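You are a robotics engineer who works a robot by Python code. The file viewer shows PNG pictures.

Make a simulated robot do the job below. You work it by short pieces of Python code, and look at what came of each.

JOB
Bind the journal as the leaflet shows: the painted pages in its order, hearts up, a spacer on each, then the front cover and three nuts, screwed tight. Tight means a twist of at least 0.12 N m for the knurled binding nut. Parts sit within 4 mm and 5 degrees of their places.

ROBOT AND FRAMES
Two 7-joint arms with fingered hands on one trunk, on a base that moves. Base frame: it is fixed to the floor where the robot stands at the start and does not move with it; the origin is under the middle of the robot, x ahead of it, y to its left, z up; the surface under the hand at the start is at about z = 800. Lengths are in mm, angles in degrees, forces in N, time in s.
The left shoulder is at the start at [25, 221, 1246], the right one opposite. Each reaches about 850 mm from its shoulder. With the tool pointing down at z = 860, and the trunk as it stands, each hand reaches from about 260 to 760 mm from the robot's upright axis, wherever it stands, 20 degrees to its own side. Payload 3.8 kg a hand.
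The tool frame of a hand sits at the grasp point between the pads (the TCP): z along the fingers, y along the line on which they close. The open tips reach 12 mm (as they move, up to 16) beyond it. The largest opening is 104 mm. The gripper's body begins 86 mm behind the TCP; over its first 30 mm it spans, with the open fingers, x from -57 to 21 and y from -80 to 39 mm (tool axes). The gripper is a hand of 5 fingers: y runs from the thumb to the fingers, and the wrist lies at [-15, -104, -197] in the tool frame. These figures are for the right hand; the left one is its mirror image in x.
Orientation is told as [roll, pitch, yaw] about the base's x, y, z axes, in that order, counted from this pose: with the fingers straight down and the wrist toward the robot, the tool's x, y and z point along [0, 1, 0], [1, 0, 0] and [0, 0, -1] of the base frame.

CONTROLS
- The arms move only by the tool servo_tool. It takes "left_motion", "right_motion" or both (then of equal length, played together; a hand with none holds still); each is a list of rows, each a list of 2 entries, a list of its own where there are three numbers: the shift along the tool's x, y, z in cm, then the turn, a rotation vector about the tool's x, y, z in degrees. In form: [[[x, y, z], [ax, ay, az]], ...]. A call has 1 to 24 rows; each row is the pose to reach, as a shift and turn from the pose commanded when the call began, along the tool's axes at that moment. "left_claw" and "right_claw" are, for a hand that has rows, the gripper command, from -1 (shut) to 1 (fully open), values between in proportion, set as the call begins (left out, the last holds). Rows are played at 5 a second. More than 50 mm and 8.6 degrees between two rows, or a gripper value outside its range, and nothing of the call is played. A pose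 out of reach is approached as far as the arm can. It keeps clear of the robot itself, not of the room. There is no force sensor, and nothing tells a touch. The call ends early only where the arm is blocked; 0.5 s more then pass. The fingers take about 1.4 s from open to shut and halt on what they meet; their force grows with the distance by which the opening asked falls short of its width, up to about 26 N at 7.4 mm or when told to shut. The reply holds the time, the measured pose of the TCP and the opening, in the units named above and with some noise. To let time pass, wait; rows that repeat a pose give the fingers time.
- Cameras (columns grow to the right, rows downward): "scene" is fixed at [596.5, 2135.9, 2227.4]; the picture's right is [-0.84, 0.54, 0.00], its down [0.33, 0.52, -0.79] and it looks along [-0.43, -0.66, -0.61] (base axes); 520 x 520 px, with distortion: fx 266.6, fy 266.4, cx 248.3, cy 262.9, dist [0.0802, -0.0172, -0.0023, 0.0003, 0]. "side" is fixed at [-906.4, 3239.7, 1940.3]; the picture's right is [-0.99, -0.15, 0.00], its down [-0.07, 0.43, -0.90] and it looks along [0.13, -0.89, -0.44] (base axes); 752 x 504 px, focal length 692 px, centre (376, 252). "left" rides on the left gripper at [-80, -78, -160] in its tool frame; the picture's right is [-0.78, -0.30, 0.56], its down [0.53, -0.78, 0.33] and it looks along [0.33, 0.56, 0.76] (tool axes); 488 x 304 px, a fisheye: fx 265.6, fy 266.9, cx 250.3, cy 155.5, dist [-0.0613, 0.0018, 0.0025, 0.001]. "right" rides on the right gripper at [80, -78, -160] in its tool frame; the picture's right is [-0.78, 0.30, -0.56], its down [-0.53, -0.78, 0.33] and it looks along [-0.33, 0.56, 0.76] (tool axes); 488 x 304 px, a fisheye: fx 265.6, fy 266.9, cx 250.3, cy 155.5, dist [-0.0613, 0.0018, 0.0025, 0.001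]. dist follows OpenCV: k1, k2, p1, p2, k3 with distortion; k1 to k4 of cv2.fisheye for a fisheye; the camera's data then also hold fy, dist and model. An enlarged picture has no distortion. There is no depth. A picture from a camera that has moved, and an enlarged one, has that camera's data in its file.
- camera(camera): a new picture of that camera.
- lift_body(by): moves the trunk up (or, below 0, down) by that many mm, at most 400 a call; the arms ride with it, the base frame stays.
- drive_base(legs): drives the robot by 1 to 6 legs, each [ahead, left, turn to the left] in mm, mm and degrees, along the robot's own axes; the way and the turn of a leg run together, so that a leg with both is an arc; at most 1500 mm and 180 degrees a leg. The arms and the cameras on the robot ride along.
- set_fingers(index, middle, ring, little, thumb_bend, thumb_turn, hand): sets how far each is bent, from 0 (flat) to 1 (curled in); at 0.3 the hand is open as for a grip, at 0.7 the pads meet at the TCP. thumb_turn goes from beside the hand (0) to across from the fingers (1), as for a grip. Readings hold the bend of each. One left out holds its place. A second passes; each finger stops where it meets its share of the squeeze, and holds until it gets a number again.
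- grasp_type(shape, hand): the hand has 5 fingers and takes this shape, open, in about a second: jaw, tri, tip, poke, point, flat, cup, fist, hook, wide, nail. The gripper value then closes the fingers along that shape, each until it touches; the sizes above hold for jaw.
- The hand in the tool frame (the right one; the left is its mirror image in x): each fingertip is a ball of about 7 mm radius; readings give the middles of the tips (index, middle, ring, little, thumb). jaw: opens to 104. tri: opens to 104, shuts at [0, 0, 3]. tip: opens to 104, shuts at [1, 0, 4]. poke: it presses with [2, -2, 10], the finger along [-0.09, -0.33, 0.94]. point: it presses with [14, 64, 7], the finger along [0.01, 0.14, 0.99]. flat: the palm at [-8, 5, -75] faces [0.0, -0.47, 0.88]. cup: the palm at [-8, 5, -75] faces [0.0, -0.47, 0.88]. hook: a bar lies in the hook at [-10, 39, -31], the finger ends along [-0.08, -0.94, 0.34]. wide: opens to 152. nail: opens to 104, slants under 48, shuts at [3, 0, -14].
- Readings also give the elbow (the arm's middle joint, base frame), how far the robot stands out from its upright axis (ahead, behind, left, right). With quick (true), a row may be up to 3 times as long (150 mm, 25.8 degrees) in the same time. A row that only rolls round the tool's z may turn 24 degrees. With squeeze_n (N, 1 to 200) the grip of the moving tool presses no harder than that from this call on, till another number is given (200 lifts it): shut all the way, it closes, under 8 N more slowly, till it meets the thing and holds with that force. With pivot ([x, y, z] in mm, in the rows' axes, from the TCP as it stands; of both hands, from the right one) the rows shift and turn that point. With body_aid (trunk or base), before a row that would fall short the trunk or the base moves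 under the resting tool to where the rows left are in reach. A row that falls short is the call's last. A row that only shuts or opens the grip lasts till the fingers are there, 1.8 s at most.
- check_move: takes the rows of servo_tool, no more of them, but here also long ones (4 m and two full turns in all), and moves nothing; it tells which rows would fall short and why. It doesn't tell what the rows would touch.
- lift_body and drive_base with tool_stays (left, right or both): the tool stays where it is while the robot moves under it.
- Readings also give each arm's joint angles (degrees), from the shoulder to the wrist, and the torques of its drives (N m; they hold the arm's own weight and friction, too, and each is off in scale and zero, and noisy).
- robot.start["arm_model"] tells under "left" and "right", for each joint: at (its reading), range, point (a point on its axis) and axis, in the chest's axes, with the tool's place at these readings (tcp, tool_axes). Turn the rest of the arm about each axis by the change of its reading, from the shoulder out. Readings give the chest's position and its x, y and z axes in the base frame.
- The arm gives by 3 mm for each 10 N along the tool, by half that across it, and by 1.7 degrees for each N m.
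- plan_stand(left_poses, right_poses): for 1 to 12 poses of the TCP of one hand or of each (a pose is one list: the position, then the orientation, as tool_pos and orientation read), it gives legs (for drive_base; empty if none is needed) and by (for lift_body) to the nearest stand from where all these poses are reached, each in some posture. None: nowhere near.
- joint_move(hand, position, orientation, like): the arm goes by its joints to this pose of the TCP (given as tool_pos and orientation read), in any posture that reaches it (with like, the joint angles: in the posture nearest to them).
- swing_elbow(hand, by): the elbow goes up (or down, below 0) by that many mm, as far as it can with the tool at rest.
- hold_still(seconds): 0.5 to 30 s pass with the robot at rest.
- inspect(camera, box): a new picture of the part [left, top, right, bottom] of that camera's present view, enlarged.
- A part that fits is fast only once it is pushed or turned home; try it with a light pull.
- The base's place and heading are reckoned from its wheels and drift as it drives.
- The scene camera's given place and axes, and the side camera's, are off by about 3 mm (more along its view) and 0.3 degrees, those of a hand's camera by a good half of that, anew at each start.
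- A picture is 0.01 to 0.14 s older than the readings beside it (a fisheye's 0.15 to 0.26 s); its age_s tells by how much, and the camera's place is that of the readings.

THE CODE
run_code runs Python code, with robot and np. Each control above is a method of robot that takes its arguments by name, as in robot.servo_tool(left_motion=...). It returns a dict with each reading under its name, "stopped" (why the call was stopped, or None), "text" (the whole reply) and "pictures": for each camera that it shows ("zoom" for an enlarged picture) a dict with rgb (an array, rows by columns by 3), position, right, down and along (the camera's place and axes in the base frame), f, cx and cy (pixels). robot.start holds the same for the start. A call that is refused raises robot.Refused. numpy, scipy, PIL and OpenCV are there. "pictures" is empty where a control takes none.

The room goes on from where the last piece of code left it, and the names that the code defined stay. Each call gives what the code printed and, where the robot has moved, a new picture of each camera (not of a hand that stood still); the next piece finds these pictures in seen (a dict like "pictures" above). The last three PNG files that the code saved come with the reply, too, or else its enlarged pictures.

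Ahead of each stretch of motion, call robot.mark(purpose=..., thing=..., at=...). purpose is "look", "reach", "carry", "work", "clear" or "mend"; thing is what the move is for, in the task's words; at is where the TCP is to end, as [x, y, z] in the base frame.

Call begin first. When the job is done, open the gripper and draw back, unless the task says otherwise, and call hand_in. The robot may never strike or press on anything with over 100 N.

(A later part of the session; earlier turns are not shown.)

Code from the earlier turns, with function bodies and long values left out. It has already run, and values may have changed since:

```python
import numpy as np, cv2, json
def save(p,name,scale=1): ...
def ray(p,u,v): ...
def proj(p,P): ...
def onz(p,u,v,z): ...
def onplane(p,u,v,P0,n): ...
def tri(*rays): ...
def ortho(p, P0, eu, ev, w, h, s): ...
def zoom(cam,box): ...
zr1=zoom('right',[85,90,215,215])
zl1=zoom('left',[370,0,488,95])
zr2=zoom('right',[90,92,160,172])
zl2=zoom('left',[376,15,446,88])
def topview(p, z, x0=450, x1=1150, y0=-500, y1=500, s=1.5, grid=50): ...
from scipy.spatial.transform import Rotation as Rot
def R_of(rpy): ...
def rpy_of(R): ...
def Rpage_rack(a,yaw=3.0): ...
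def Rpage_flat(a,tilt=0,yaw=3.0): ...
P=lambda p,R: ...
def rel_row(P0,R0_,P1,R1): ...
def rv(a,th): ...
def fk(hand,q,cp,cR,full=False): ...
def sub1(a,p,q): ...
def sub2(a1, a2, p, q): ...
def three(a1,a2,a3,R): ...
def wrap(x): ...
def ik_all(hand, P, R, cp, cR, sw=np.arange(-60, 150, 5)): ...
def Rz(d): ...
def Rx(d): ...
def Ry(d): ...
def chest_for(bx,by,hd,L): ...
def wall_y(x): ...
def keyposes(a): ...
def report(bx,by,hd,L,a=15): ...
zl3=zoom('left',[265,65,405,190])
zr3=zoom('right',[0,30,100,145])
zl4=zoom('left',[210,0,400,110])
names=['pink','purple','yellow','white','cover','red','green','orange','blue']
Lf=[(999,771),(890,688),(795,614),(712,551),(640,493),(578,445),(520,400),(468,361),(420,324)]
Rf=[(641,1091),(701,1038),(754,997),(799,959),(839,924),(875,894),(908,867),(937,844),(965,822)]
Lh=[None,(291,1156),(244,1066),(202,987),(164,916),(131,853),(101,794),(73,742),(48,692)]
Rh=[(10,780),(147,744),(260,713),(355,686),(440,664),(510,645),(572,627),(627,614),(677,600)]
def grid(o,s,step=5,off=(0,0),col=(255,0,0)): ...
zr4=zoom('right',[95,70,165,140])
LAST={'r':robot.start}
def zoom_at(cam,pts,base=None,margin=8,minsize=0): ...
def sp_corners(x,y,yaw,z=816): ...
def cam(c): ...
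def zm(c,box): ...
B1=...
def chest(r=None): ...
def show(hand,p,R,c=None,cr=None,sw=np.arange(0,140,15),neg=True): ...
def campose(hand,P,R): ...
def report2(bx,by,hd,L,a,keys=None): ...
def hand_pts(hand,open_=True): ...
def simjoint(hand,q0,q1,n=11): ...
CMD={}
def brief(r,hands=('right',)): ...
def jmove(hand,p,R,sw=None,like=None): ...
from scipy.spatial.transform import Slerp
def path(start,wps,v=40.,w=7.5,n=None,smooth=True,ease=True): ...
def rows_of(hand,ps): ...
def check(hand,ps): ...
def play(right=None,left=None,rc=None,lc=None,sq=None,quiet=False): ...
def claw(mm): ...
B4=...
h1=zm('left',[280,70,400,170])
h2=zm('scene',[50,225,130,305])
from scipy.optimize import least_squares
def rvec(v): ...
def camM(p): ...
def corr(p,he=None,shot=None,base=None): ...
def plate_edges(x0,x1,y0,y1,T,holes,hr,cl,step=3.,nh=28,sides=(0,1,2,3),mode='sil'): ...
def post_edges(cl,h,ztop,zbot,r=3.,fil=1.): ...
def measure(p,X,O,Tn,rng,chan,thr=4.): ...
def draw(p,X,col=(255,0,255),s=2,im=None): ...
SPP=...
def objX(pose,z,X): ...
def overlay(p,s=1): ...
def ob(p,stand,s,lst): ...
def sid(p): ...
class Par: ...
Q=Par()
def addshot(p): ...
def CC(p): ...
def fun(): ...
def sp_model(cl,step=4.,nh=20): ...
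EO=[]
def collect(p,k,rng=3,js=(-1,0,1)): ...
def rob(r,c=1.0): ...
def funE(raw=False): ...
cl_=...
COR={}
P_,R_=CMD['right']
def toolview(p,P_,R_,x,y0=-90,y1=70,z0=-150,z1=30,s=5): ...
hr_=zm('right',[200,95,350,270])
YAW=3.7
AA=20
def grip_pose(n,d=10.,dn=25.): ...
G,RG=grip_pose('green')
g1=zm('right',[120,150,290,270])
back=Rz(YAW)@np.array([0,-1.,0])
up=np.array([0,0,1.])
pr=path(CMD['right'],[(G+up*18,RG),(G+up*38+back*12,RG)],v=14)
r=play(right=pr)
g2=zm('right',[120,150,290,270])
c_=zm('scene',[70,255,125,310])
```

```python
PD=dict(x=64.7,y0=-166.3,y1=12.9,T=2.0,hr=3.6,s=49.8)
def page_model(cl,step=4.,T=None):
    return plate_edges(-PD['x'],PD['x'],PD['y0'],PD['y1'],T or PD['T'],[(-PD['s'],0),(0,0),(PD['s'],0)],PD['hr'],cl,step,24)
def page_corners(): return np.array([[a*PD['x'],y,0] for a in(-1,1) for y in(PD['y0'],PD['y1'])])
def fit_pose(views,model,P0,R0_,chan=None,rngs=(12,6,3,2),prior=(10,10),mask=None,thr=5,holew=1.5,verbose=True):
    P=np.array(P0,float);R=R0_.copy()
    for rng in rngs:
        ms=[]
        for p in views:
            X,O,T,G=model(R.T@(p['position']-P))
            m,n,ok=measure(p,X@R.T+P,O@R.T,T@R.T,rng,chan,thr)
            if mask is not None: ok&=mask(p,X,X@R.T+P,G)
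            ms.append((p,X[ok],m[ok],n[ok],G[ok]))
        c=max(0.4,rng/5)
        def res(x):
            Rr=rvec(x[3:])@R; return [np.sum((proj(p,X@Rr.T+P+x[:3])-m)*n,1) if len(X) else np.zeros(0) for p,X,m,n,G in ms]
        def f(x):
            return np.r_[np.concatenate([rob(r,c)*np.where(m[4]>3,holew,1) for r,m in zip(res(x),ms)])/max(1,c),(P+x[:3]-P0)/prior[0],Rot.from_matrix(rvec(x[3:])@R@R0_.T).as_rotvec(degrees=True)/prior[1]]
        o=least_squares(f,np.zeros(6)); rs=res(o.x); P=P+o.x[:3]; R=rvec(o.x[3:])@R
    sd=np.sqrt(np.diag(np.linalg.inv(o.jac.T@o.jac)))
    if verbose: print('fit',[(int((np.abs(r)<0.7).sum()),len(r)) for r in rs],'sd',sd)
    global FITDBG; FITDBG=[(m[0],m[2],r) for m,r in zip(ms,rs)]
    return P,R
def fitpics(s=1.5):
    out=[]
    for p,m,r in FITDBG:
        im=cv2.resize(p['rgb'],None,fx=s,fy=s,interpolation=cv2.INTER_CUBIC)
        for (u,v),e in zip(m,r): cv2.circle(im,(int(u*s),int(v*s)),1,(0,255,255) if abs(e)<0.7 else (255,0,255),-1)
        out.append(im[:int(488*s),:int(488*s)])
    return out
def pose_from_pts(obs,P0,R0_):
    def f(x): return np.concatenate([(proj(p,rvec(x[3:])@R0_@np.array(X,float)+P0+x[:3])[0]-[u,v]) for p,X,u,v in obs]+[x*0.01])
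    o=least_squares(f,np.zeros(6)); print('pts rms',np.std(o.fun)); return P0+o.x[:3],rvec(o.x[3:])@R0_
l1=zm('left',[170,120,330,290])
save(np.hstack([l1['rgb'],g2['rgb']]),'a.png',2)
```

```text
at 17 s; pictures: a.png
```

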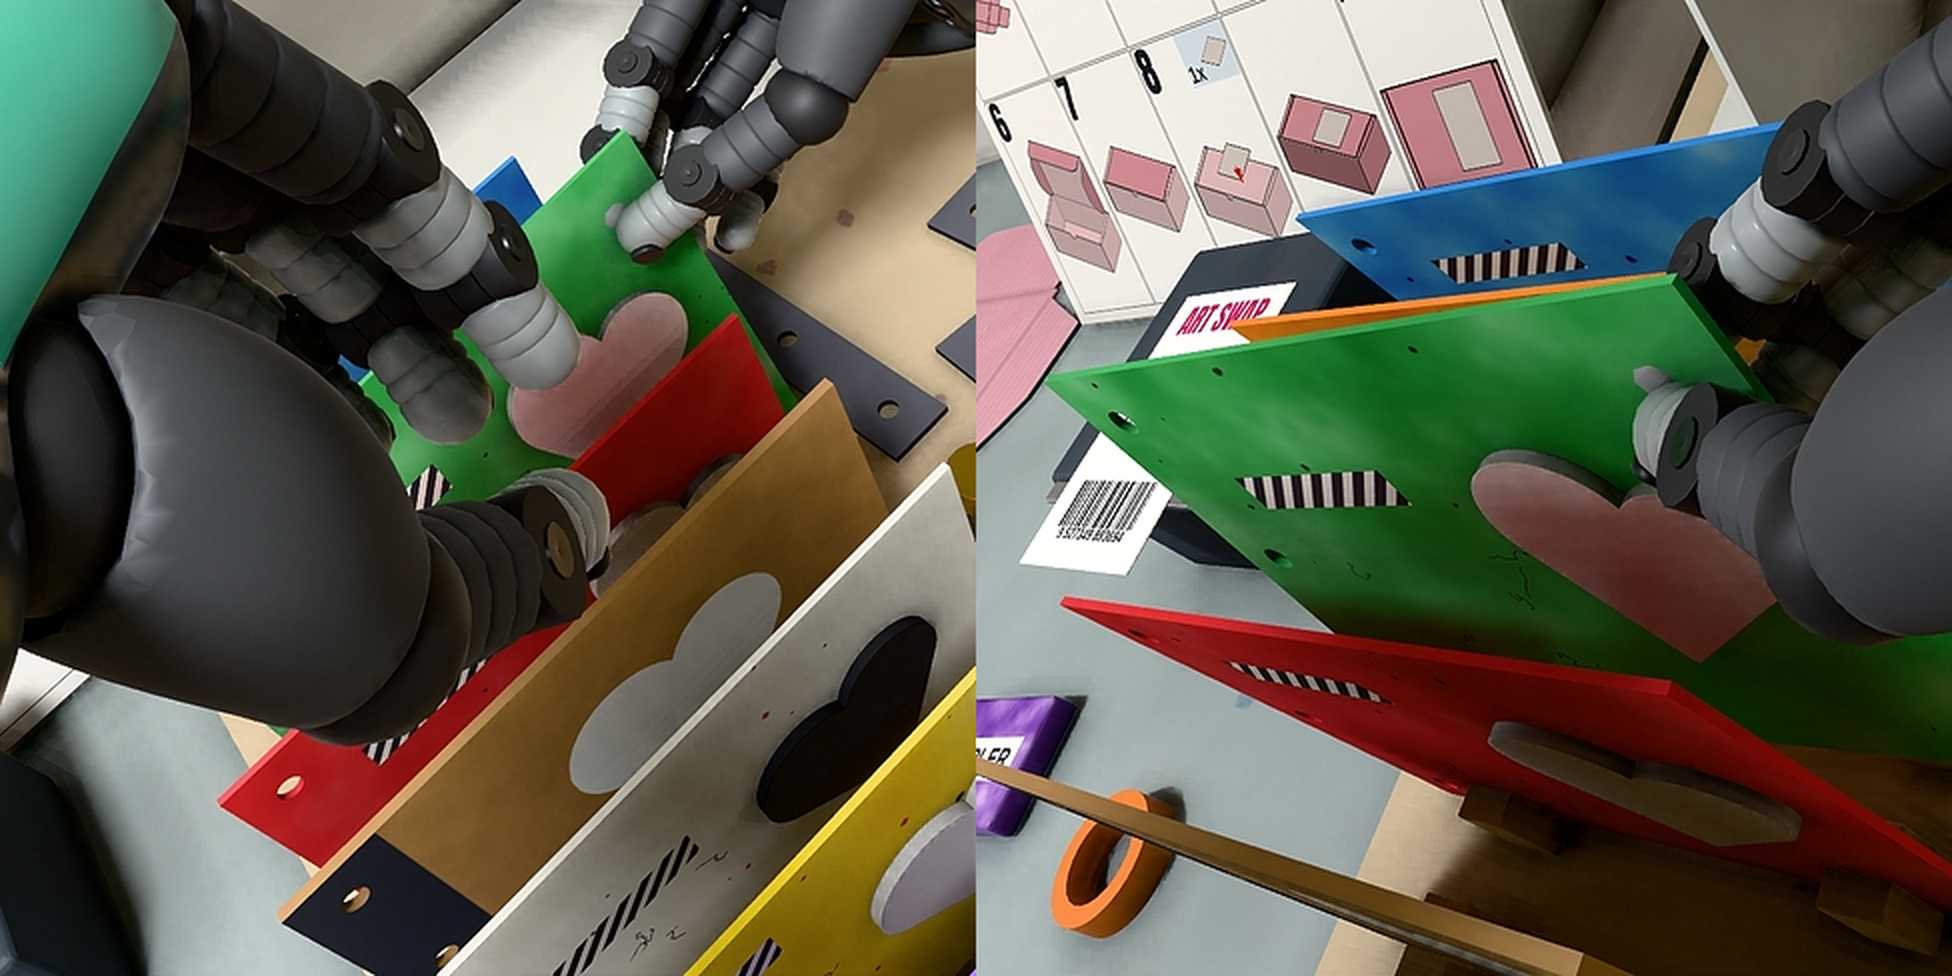

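```python
Pt,Rt=CMD['right']
Rp0=Rz(YAW)@Ry(-90); Pp0=Pt-Rp0@np.array([40,-156.3,-1])
cl1,cg2=CC(l1),CC(g2)
Pp,Rp=pose_from_pts([(cg2,[PD['x'],PD['y1'],0],(1047-976)/2,377/2),(cg2,[PD['x'],PD['y0'],0],(1670-976)/2,281/2),(cg2,[49.8,0,0],(1120-976)/2,419/2),(cg2,[0,0,0],(1274-976)/2,559/2),(cl1,[PD['x'],PD['y0'],0],624/2,135/2)],Pp0,Rp0)
Pp,Rp=fit_pose([cg2,cl1],page_model,Pp,Rp,rngs=(4,3,2))
print(Pp-Pp0,Rot.from_matrix(Rp@Rp0.T).as_rotvec(degrees=True))
print(page_corners()@Rp.T+Pp)
print('tcp in page',Rp.T@(Pt-Pp),'normal in tool',Rt.T@Rp[:,2])
save(np.hstack(fitpics()),'a.png')
```

```text
pts rms 1.6428596261321085
fit [(85, 95), (40, 68)] sd [0.07 0.12 0.19 0.09 0.08 0.05]
[-9.47 -0.17  1.09] [-1.9   8.88  1.73]
[[739.81 237.43 859.33]
 [722.56 415.76 855.63]
 [759.71 242.01 987.11]
 [742.46 420.34 983.41]]
tcp in page [  36.08 -157.77    0.18] normal in tool [ 0.14 -0.99 -0.08]
at 17 s; pictures: a.png
```

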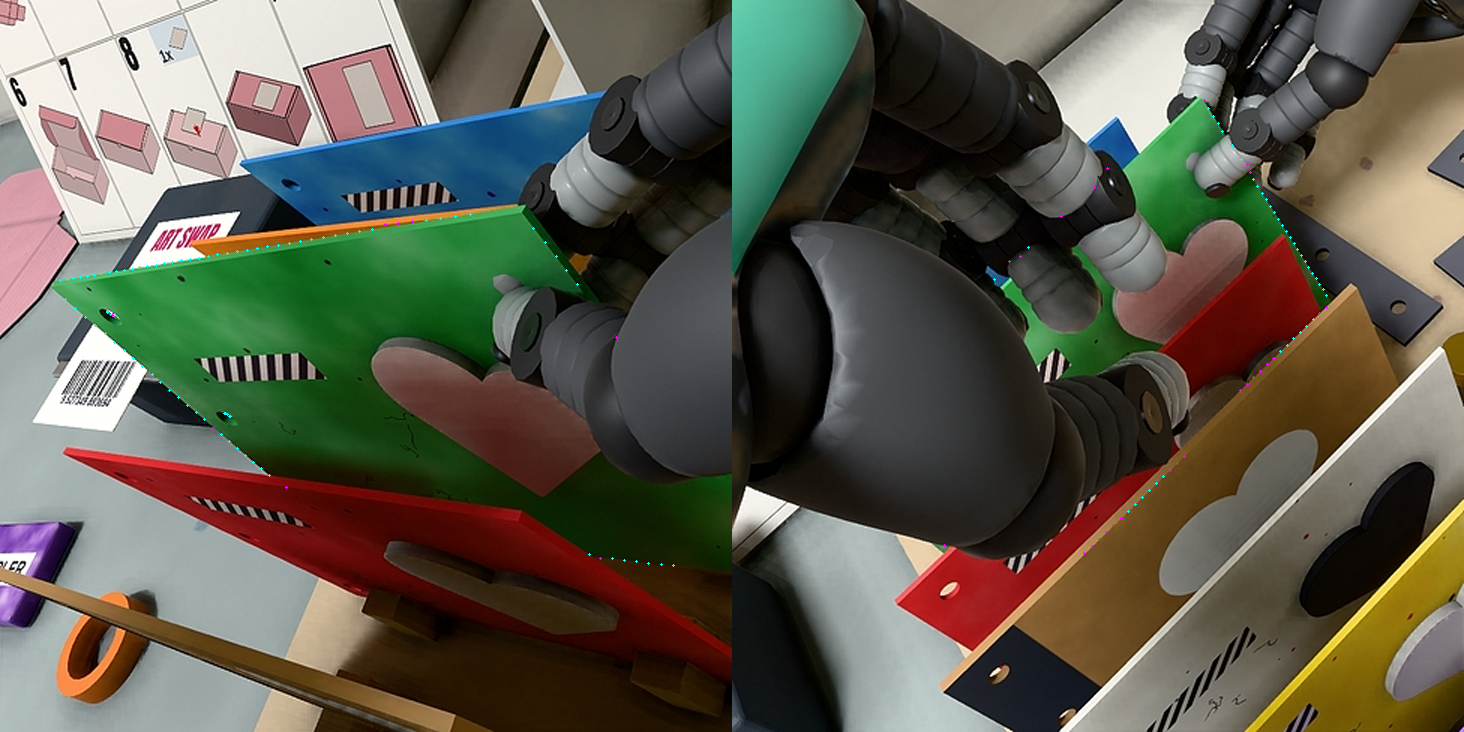

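```python
RACK=set(names)-{'green'}
BK=lambda:(np.array([Q.v['P'][0],Q.v['P'][1],0.]),Rz(Q.v['P'][2]))
ZB=815.7; ZT=868.6
def boxdist(X,c,R,h):
    d=np.abs((X-c)@R)-h; return np.linalg.norm(np.maximum(d,0),axis=1)+np.minimum(d.max(1),0)
STACK=[818.5]
LOOSE={'N1':(702,205),'N2':(756,-98),'N3':(603,-262)}
def obstacles():
    o={}
    for n in RACK: o[n]=(COR[n]+Rz(YAW)@np.array([0,89.5,0])+[0,0,-65],Rz(YAW),np.array([2.5,89.5,65]))
    b,Rb=BK()
    for j in(-1,0,1): o['post%d'%j]=(b+Rb@np.array([49.8*j,0,0])+[0,0,ZT-25],Rb,np.array([3,3,25.]))
    o['stack']=(b+Rb@np.array([0,-76.7,0])+[0,0,STACK[0]-25],Rb,np.array([65,90,25.]))
    o['board']=(np.array([790,50,ZB-25]),Rz(3.6),np.array([300,400,25.]))
    o['blocks']=(np.array([680,335,ZB]),Rz(3.6),np.array([158,64,25.]))
    o['leaflet']=(np.array([985,232,950.]),Rz(3.6)@Ry(-30),np.array([4,212,156.]))
    o['easel']=(np.array([950,103,900.]),Rz(3.6),np.array([60,4,110.]))
    o['wall']=(np.array([500,-385-50,1000.]),Rz(3.4),np.array([2000,50,1000.]))
    o['rails']=(np.array([710,-205,ZB]),Rz(3.6),np.array([178,32,9.]))
    for k,(x,y) in LOOSE.items(): o[k]=(np.array([x,y,ZB]),np.eye(3),np.array([11,11,12.]))
    P,R=CMD['left']; o['lefthand']=(P+R@np.array([17,0,-50.]),R,np.array([41,48,62.])); o['leftwrist']=(P+R@np.array([-10,-75,-165.]),R,np.array([95,70,70.]))
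    return o
def hand_spheres(op=0.):
    h=op/2.; S=[]
    for x,dz in((6,0),(-11,0),(-28,-3),(-43,-14)):
        xs=x*1.25+3
        S+=[(x,7+h,4+dz,7.5),(x*1.1+1,21+h*.85,-14+dz,8.5),(xs,29+h*.6,-38+dz*.6,9.5),(xs,28+h*.3,-62,10),(xs,27,-86,11)]
    S+=[(0,-8-h,3,8.5),(3,-20-h*.85,-20,10.5),(8,-33-h*.5,-52,12),(10,-33-h*.2,-85,16),(-15,-15,-105,30),(-15,-58,-135,42),(-15,-104,-197,52),(80,-78,-165,28)]
    return np.array(S,float)
def clear(ps,held=None,op=0.,skip=(),start=None,top=5):
    o=obstacles(); S=hand_spheres(op); best={}
    al=[start or CMD['right']]+list(ps); dense=[]
    for i in range(len(al)-1):
        sl=Slerp([0,1],Rot.from_matrix([al[i][1],al[i+1][1]]))
        for t in(.25,.5,.75,1): dense.append((i+t,al[i][0]*(1-t)+al[i+1][0]*t,sl(t).as_matrix()))
    for t,P,R in dense:
        X=S[:,:3]@R.T+P
        for k,(c,Rb,h) in o.items():
            if k in skip: continue
            d=(boxdist(X,c,Rb,h)-S[:,3]).min()
            if d<best.get('hand-'+k,(1e9,))[0]: best['hand-'+k]=(d,t)
            if held is not None:
                d=boxdist(held@R.T+P,c,Rb,h).min()
                if d<best.get('part-'+k,(1e9,))[0]: best['part-'+k]=(d,t)
    print('clear:',', '.join(f'{k} {v[0]:.0f}@{v[1]:.1f}' for k,v in sorted(best.items(),key=lambda x:x[1][0])[:top]))
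    return min(v[0] for v in best.values())
def inhand(Pp,Rp):
    P,R=CMD['right']; return R.T@(Pp-P),R.T@Rp
def tool_for(Pp,Rp,H):
    R=Rp@H[1].T; return Pp-R@H[0],R
def page_pts(H):
    X=np.array([[x,y,-1] for x in np.linspace(-65,65,23) for y in np.linspace(-166,13,31)]); return X@H[1].T+H[0]
def book_pose(z,tilt=0,dx=0,dy=0):
    b,Rb=BK(); return b+Rb@np.array([dx,dy,0])+[0,0,z],Rb@Rx(-tilt)
H=inhand(Pp,Rp)
hov=tool_for(*book_pose(ZT+26),H); print(hov[0],rpy_of(hov[1]))
out=(G+back*200+up*68,RG)
pr=path(CMD['right'],[(G+back*110+up*58,RG),out,(hov[0]*0.65+out[0]*0.35+[0,0,22],Slerp([0,1],Rot.from_matrix([RG,hov[1]]))(0.65).as_matrix()),hov],v=32,w=7)
clear(pr[2:],page_pts(H),start=pr[1],top=8); check('right',pr)
show('right',*hov,sw=[30,45,60,75])
```

```text
[673.71 -20.07 894.78] [59.77 80.85 -7.91]
clear: part-red 14@0.2, part-post1 23@8.0, part-post-1 25@17.0, part-post0 25@17.0, part-blocks 27@0.2, part-orange 36@0.2, hand-board 38@17.0, hand-N2 44@17.0
check 19 every row is in reach
   30 [   2   29   27   85   75 -108   74] m 7 el [ 389 -185  996] wall 206
   45 [ -4  39  20  85  87 -98  75] m 17 el [ 389 -226 1022] wall 165
   60 [ -8  49  12  85  99 -89  75] m 26 el [ 396 -260 1057] wall 131
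   75 [-10  60   3  85 111 -79  72] m 36 el [ 409 -285 1096] wall 105
at 17 s; pictures: scene, side
```

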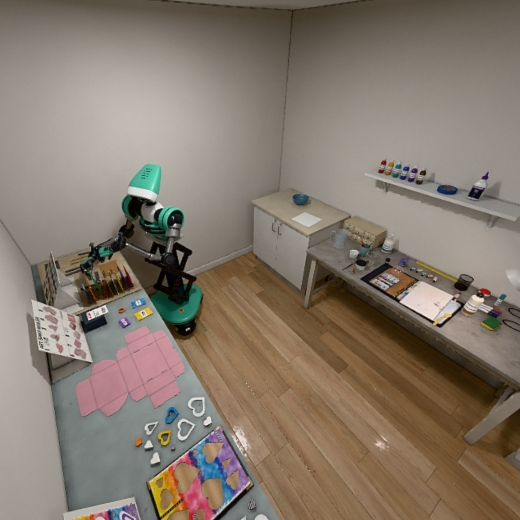

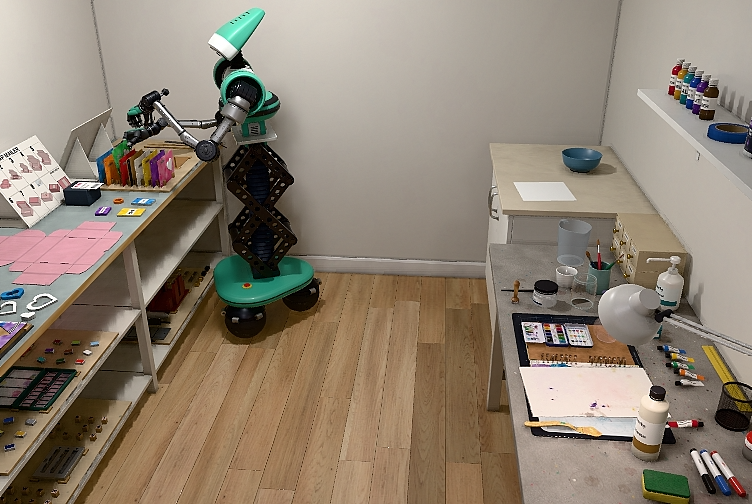

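```python
hov=tool_for(*book_pose(ZT+40),H)
pr=path(CMD['right'],[(G+back*110+up*58,RG),out,(hov[0]*0.65+out[0]*0.35+[0,0,22],Slerp([0,1],Rot.from_matrix([RG,hov[1]]))(0.65).as_matrix()),hov],v=32,w=7)
r=play(right=pr); print(r['right_fingertips'])
def world(H): P,R=CMD['right']; return P+R@H[0],R@H[1]
Pp,Rp=world(H)
bl,br=cam('left'),cam('right')
lz=zoom_at('left',page_corners()@Rp.T+Pp,bl,12); rz=zoom_at('right',page_corners()@Rp.T+Pp,br,5)
save(np.hstack([draw(CC(z),page_model(Rp.T@(z['position']-Pp))[0]@Rp.T+Pp) for z in(lz,rz)]),'a.png')
```

```text
t=20.9 stopped=None
 right: pos [672.9, -20.1, 908.1] rpy [58.5, 80.8, -9.3] open 0.0 q [-12.4, 66.1, 1.3, 87.0, 117.4, -75.4, 71.8] el [415.1, -295.7, 1122.3] wall 94
   err [-0.81 -0.03 -0.68] rot [-0.21 -0.02 -0.14] tq [6.33, 12.01, 5.93, 3.83, 0.94, -0.11, -0.02]
 chest [174.6, 128.0, 1247.5]
[[7.2, 4.4, 3.5], [-9.1, 4.5, 3.1], [-28.8, 2.2, 0.7], [-42.5, 1.8, -11.5], [0.1, -6.3, 2.0]]
at 21 s; pictures: scene, right, side, a.png
```

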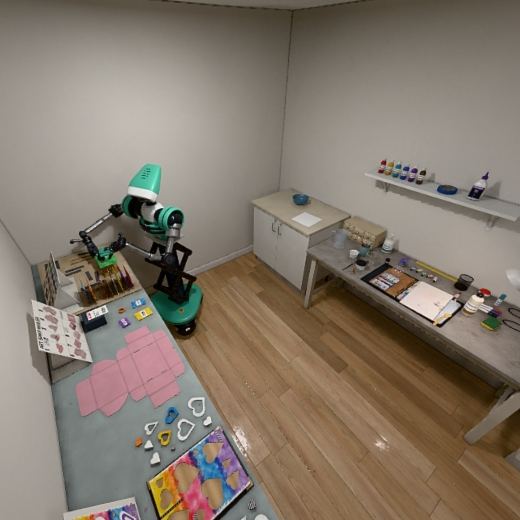

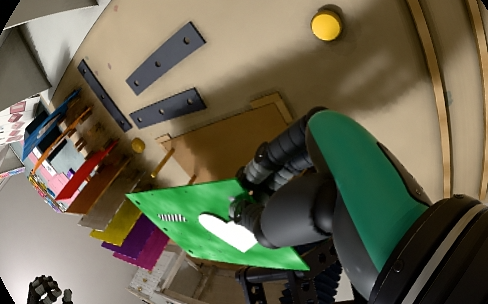

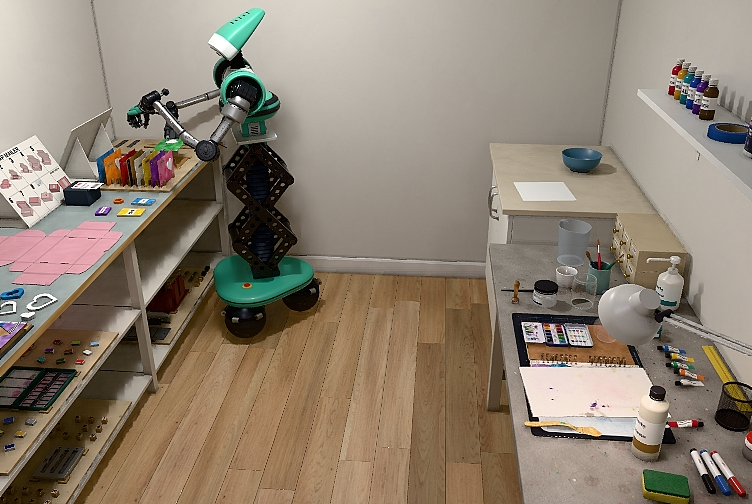

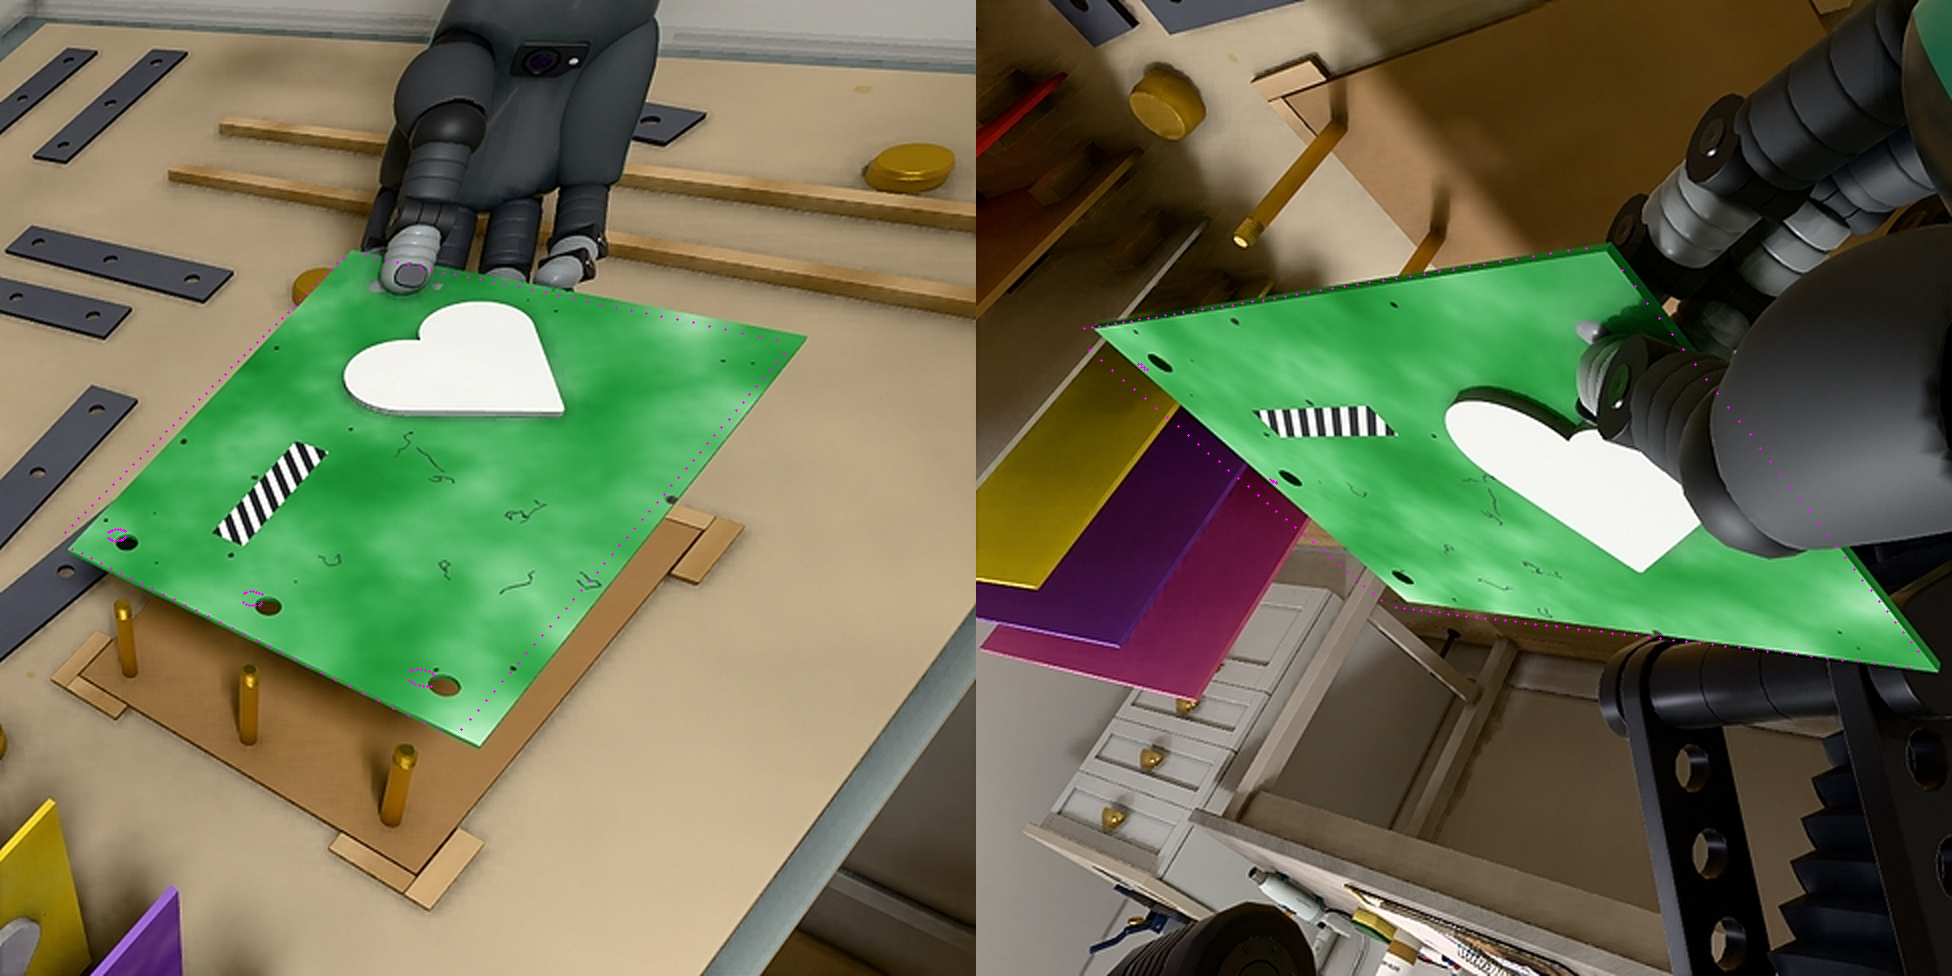

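```python
LREF={k:B4[0][k] for k in('position','right','down','along')}
LSID=sid(B4[0]); NSHOT=[0]
def sid(p): return p.get('sid') or (p['cam'],)+tuple(np.round(p['position'],1))
LCUR=[Q.v[LSID].copy()]
def register(ps):
    NSHOT[0]+=1
    for p in ps:
        if p['cam']=='left':
            p.update(LREF); p.pop('_M',None); p['sid']=('L',NSHOT[0]); Q.add(p['sid'],LCUR[0],[.4]*3+[.05]*3)
        else:
            p['sid']=('R',NSHOT[0]); Q.add(p['sid'],np.zeros(6),[.7]*3+[.06]*3)
Q.add('pgd',[129.5,179.2,12.9,2.0,3.6],[2,2,1,.5,.3])
Q.add('cvd',[129.5,179.2,12.9,3.0,3.6],[2,2,1,.5,.3])
BASEP={}
def part_pose(k): v=Q.v[k]; return BASEP[k][0]+v[:3],rvec(v[3:])@BASEP[k][1]
def new_part(k,P,R,sig=(10,10)):
    for d in(Q.v,Q.m,Q.s): d.pop(k,None)
    BASEP[k]=(np.array(P,float),R.copy()); Q.add(k,np.zeros(6),[sig[0]]*3+[sig[1]]*3)
EP=[]
def part_model(kind,cl):
    s=Q.v['sp'][0]; hs=[(-s,0),(0,0),(s,0)]
    if kind=='spd':
        L,W,T,hr=Q.v[kind]; X,O,Tn,G=plate_edges(-L/2,L/2,-W/2,W/2,T,hs,hr,cl,2.5,24)
        D=np.zeros((len(X),3,5)); D[:,0,0]=np.where((G==2)|(G==3),X[:,0]/L,0); D[:,1,1]=np.where(G<2,X[:,1]/W,0); D[:,2,2]=X[:,2]/T; D[:,:,3]=np.where((G>3)[:,None],-O,0); D[:,0,4]=np.where(G>3,G-5,0)
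    else:
        W,L,e,T,hr=Q.v[kind]; X,O,Tn,G=plate_edges(-W/2,W/2,e-L,e,T,hs,hr,cl,4,24)
        D=np.zeros((len(X),3,6)); D[:,0,0]=np.where((G==2)|(G==3),X[:,0]/W,0); D[:,1,1]=np.where(G==0,-1,0); D[:,1,2]=np.where(G<2,1,0); D[:,2,3]=X[:,2]/T; D[:,:,4]=np.where((G>3)[:,None],-O,0); D[:,0,5]=np.where(G>3,G-5,0)
    return X,O,Tn,G,D
def occluded(C,X,sph):
    d=X-C; L=np.linalg.norm(d,axis=1); d=d/L[:,None]; oc=np.zeros(len(X),bool)
    for s in sph:
        t=np.clip(d@(s[:3]-C),0,L-2); oc|=np.linalg.norm(C+d*t[:,None]-s[:3],axis=1)<s[3]
    return oc
def collect_part(p,k,kind,rng,chan=None,sph=None):
    pc=CC(p); P,R=part_pose(k); X,O,T,G,D=part_model(kind,R.T@(pc['position']-P))
    m,n,ok=measure(pc,X@R.T+P,O@R.T,T@R.T,rng,chan,5)
    if sph is not None: ok&=~occluded(pc['position'],X@R.T+P,sph)
    if ok.sum()>5: EP.append((p,k,kind,X[ok],D[ok],np.r_[Q.v[kind],Q.v['sp']].copy(),m[ok],n[ok],G[ok]))
def resP(E):
    out=[]
    for p,k,kind,X,D,d0,m,n,G in E:
        P,R=part_pose(k); out.append(np.sum((proj(CC(p),(X+D@(np.r_[Q.v[kind],Q.v['sp']]-d0))@R.T+P)-m)*n,1))
    return out
def resS(E):
    out=[]
    for p,k,X,D,d0,m,n in E:
        d=(np.r_[Q.v['spd'],Q.v['sp']] if k!='P' else np.r_[Q.v['pr'],Q.v['sp']])-d0
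        out.append(np.sum((proj(CC(p),objX(Q.v[k],Q.v['z'][int(k=='P')],X+D@d))-m)*n,1))
    return out
ONBOARD=set(SPP)
EO_ALL=list(EO); EP_ALL=[]
def hidden_by_part(C,X,k,kind):
    P,R=part_pose(k); c=R.T@(C-P); x=(X-P)@R; t=c[2]/(c[2]-x[:,2]+1e-9); q=c+(x-c)*t[:,None]
    y0=-168 if kind!='spd' else -15
    return (t>0)&(t<1)&(np.abs(q[:,0])<67)&(q[:,1]>y0)&(q[:,1]<15)
def collect_static(p,rng,part=None,keys=None):
    n0=len(EO)
    for k in (keys or ['P']+sorted(ONBOARD)): collect(p,k,rng)
    new=EO[n0:]; del EO[n0:]
    for p_,k,X,D,d0,m,n in new:
        W=objX(Q.v[k],Q.v['z'][int(k=='P')],X); ok=W[:,2]>STACK[0]+3 if k=='P' else np.ones(len(X),bool)
        if part: ok&=~hidden_by_part(CC(p)['position'],W,*part)
        if ok.sum()>6: EO.append((p,k,X[ok],D[ok],d0,m[ok],n[ok]))
def cat(l): return np.concatenate(l) if len(l) else np.zeros(0)
def locate(views,k,kind,rngs=(14,7,3,2),chan=None,sph=None,srngs=(6,3)):
    shots=sorted({sid(p) for p in views})
    for rng in srngs:
        EO.clear()
        for p in views: collect_static(p,rng,(k,kind))
        Q.solve(lambda:rob(cat(resS(EO)),max(.4,rng/5))/max(1,rng/5)/1.5,shots,max_nfev=15)
    for rng in rngs:
        EP.clear(); c=max(.4,rng/5)
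        for p in views: collect_part(p,k,kind,rng,chan,sph)
        if rng>3: Q.solve(lambda:rob(cat(resP(EP)),c)/max(1,c)/1.5,[k],max_nfev=25)
        else: Q.solve(lambda:np.r_[rob(cat(resS(EO)),.4),rob(cat(resP(EP)),c)]/1.5,[k]+shots,max_nfev=15)
    print('inliers part',[(e[0]['cam'][0],int((np.abs(r)<.7).sum()),len(r)) for e,r in zip(EP,resP(EP))],'static',[(e[0]['cam'][0],e[1],int((np.abs(r)<.7).sum())) for e,r in zip(EO,resS(EO)) if (np.abs(r)<.7).sum()>8])
    for s in shots:
        print(' ',s,Q.v[s]-Q.m[s])
        if s[0]=='L': LCUR[0]=Q.v[s].copy()
    return part_pose(k)
def dbgpics(views,s=1.5):
    out=[]
    for p in views:
        im=cv2.resize(p['rgb'],None,fx=s,fy=s,interpolation=cv2.INTER_CUBIC)
        for m,r in [(e[6],r) for e,r in zip(EP,resP(EP)) if e[0] is p]+[(e[5],r) for e,r in zip(EO,resS(EO)) if e[0] is p]:
            for (u,v),e in zip(m,r): cv2.circle(im,(int(u*s),int(v*s)),1,(0,255,255) if abs(e)<0.7 else (255,0,255),-1)
        out.append(im)
    if len(out)%2: out.append(out[0]*0)
    return np.vstack([np.hstack(out[i:i+2]) for i in range(0,len(out),2)])
def rel_book(P,R):
    b,Rb=BK(); hs=(np.array([[-49.8,0,0],[0,0,0],[49.8,0,0]])@R.T+P-b)@Rb-np.array([[-49.8,0,0],[0,0,0],[49.8,0,0]])-[0,0,Q.v['z'][1]]
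    print('holes - post tops',hs.round(2).tolist(),'rot',Rot.from_matrix(Rb.T@R).as_rotvec(degrees=True)); return hs
def keep():
    EO_ALL.extend([e for e,r in zip(EO,resS(EO)) if (np.abs(r)<.7).mean()>.5]); EP_ALL.extend(EP)
lz2=zm('left',[355,135,450,230]); rz2=zm('right',[70,55,210,195]); rz3=zm('right',[110,125,200,255])
V=[lz,lz2,rz,rz2,rz3]; register(V)
new_part('green0',Pp,Rp)
Pm,Rm=locate(V,'green0','pgd'); rel_book(Pm,Rm); print(Q.sd['green0'])
save(dbgpics(V[:4]),'a.png')
```

```text
inliers part [('l', 126, 190), ('l', 87, 116), ('r', 107, 126), ('r', 40, 42), ('r', 62, 72)] static [('l', 'P', 52), ('l', 'P', 37), ('l', 'P', 59), ('l', 'S2', 35), ('l', 'S3', 65), ('l', 'S4', 51), ('l', 'S5', 93), ('l', 'S6', 23), ('l', 'S7', 87), ('l', 'S8', 53), ('l', 'P', 50), ('l', 'P', 43), ('l', 'P', 60), ('l', 'S2', 27), ('l', 'S3', 53), ('r', 'P', 41), ('r', 'P', 40), ('r', 'S3', 57), ('r', 'P', 40)]
  ('L', 1) [ 0.53 -1.35  0.96 -0.21 -0.14 -0.14]
  ('R', 1) [-1.6   0.28  0.58  0.01  0.06  0.01]
holes - post tops [[-3.55, -4.02, 37.84], [-3.56, -3.21, 38.43], [-3.57, -2.39, 39.02]] rot [-1.34 -0.69  0.93]
[0.13 0.22 0.27 0.08 0.1  0.08]
at 21 s; pictures: a.png
```

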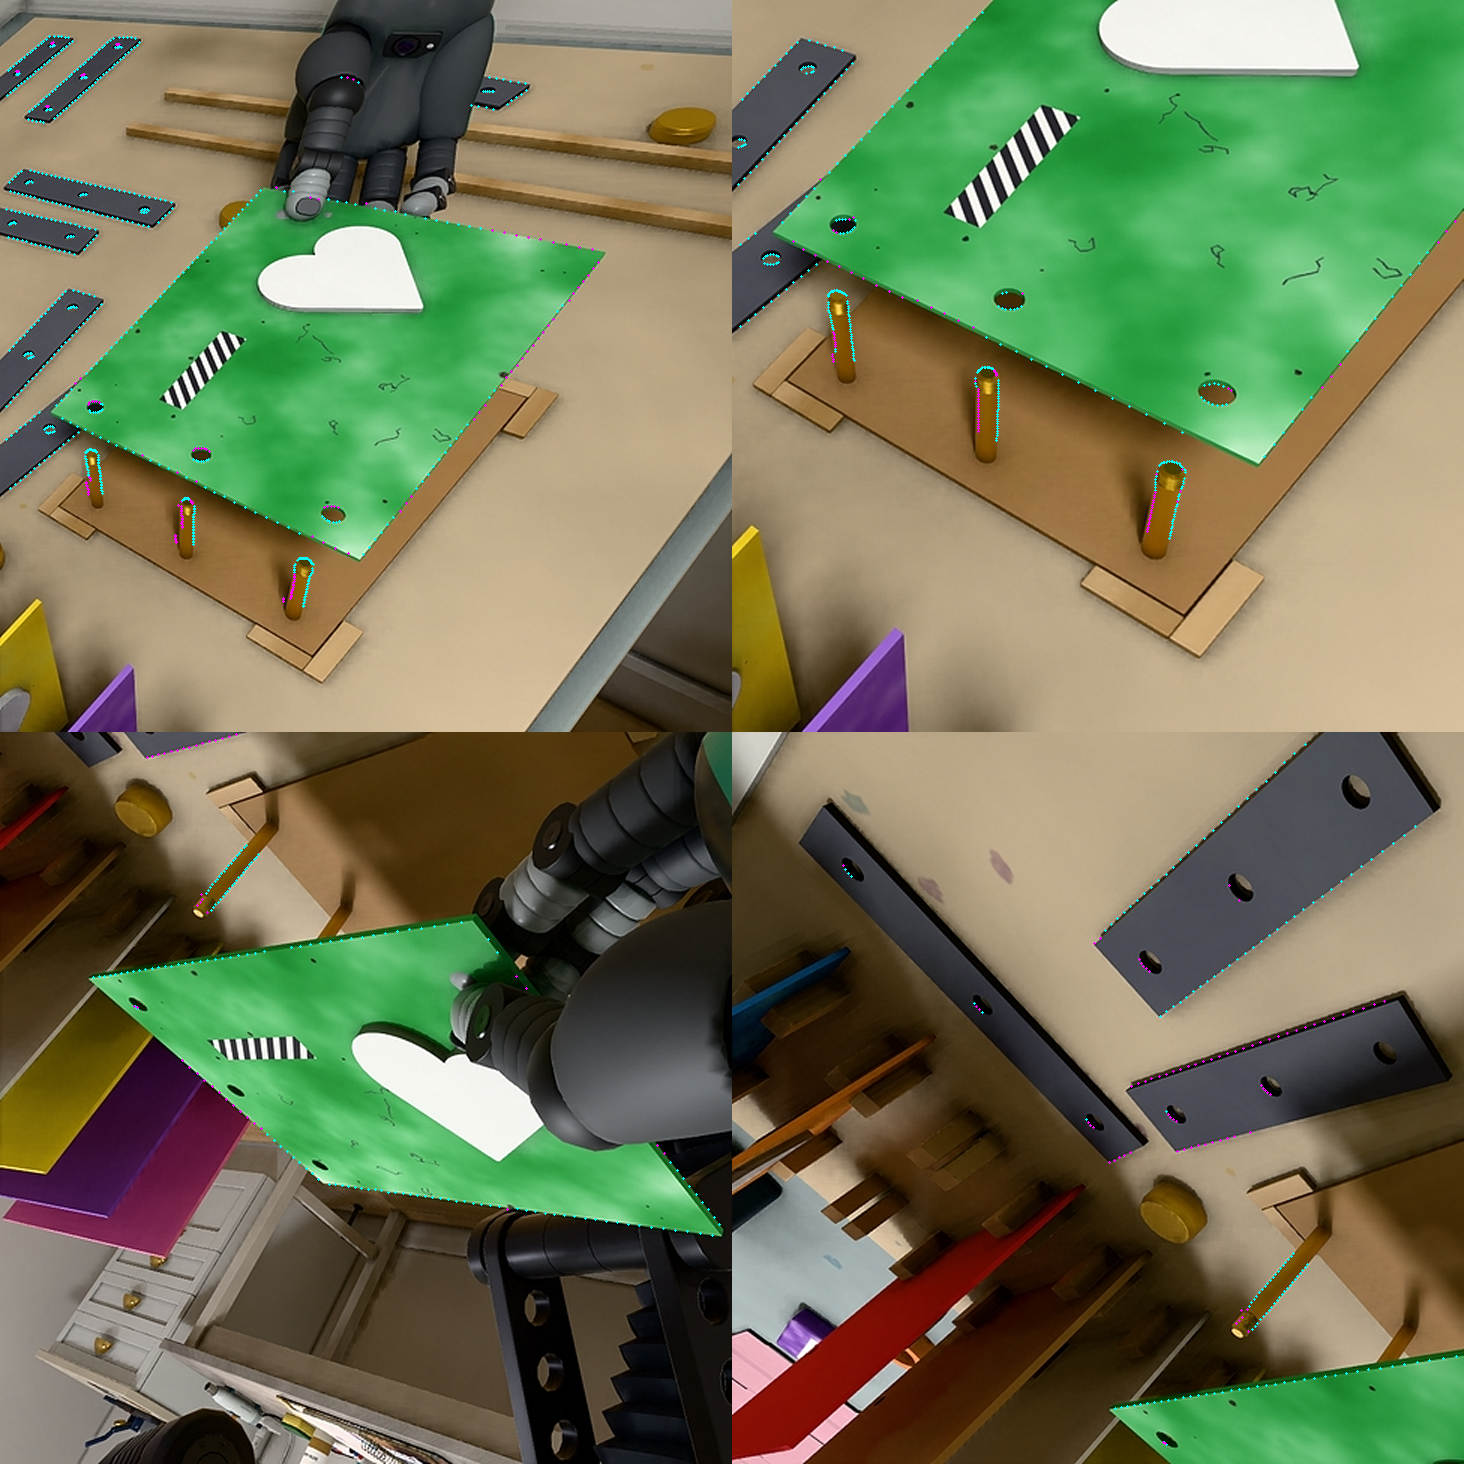

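```python
def hold(t=0.5):
    r=robot.hold_still(seconds=t); LAST['r']=r; return r
r=hold(); brief(r,('right','left'))
V=[zm('left',[355,135,450,230]),zm('left',[345,70,488,235]),zm('right',[70,55,210,195]),zm('right',[120,140,320,280]),zm('right',[110,125,200,255])]
for a,b in((lz2,V[0]),(rz2,V[2]),(rz3,V[4])):
    ga,gb=[cv2.cvtColor(x['rgb'],cv2.COLOR_RGB2GRAY) for x in(a,b)]
    p0=cv2.goodFeaturesToTrack(ga,60,0.05,15); p1,s_,_=cv2.calcOpticalFlowPyrLK(ga,gb,p0,None); d=(p1-p0)[s_==1]; print(a['f'],b['f'],a['cx'],b['cx'],np.percentile(d,[10,50,90],axis=0).tolist())
register(V); Q.s[sid(V[0])]*=3; Q.s[sid(V[2])]*=1.5
new_part('green0',Pm,Rm)
Pm,Rm=locate(V,'green0','pgd',srngs=(14,7,3)); rel_book(Pm,Rm); print(Q.sd['green0'])
save(dbgpics(V[:4]),'a.png')
```

```text
t=21.4 stopped=None
 right: pos [672.9, -19.9, 908.1] rpy [58.2, 80.8, -9.4] open 0.0 q [-12.4, 66.1, 1.4, 87.1, 117.4, -75.3, 71.8] el [415.1, -295.7, 1122.3] wall 94
   err [-0.81  0.17 -0.68] rot [-0.26 -0.01  0.06] tq [6.23, 12.35, 5.54, 3.84, 1.03, -0.17, -0.1]
 left: pos [620.4, 322.9, 1079.8] rpy [-15.0, -14.9, -19.9] open 11.6 q [36.4, 13.3, -23.1, 112.0, 51.1, -83.4, 2.7] el [257.0, 474.7, 1021.1] wall 874
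   err [ 0.4  2.9 -0.2] rot [0.03 0.09 0.1 ] tq [13.09, -1.15, 3.28, 4.99, 0.31, 0.84, 0.03]
 chest [174.7, 128.0, 1247.5]
791.5 791.5 -333.9 -333.9 [[-0.608673095703125, -0.24407958984375], [2.917449951171875, 3.009563446044922], [5.2380523681640625, 7.440620422363281]]
642.7 642.7 586.9 586.9 [[-3.4273649215698243, -1.6776763916015622], [-2.561450958251953, 0.34259033203125], [0.41209716796875645, 0.637774658203125]]
839.2 839.2 593.4 593.4 [[-7.74713134765625, -9.679302978515624], [-1.3768310546875, -1.874908447265625], [9.393365478515626, 1.7585693359375003]]
inliers part [('l', 65, 112), ('l', 151, 190), ('r', 37, 45), ('r', 112, 139), ('r', 62, 79)] static [('l', 'P', 49), ('l', 'P', 37), ('l', 'P', 57), ('l', 'S2', 30), ('l', 'S3', 50), ('l', 'P', 50), ('l', 'P', 35), ('l', 'P', 55), ('l', 'S2', 41), ('l', 'S3', 73), ('l', 'S4', 56), ('l', 'S5', 89), ('l', 'S6', 24), ('l', 'S7', 87), ('l', 'S8', 59), ('r', 'P', 45), ('r', 'S1', 74), ('r', 'S2', 51), ('r', 'S3', 53), ('r', 'P', 46), ('r', 'S1', 24), ('r', 'S2', 46), ('r', 'P', 46), ('r', 'S1', 9), ('r', 'S2', 10)]
  ('L', 2) [-0.44  0.01  0.58  0.05 -0.05 -0.08]
  ('R', 2) [-2.05  0.7   2.15  0.08  0.11  0.04]
holes - post tops [[-6.46, -3.5, 38.64], [-6.48, -2.5, 37.56], [-6.5, -1.49, 36.47]] rot [-2.33  1.23  1.18]
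[0.13 0.19 0.19 0.08 0.11 0.08]
at 21 s; pictures: scene, side, a.png
```

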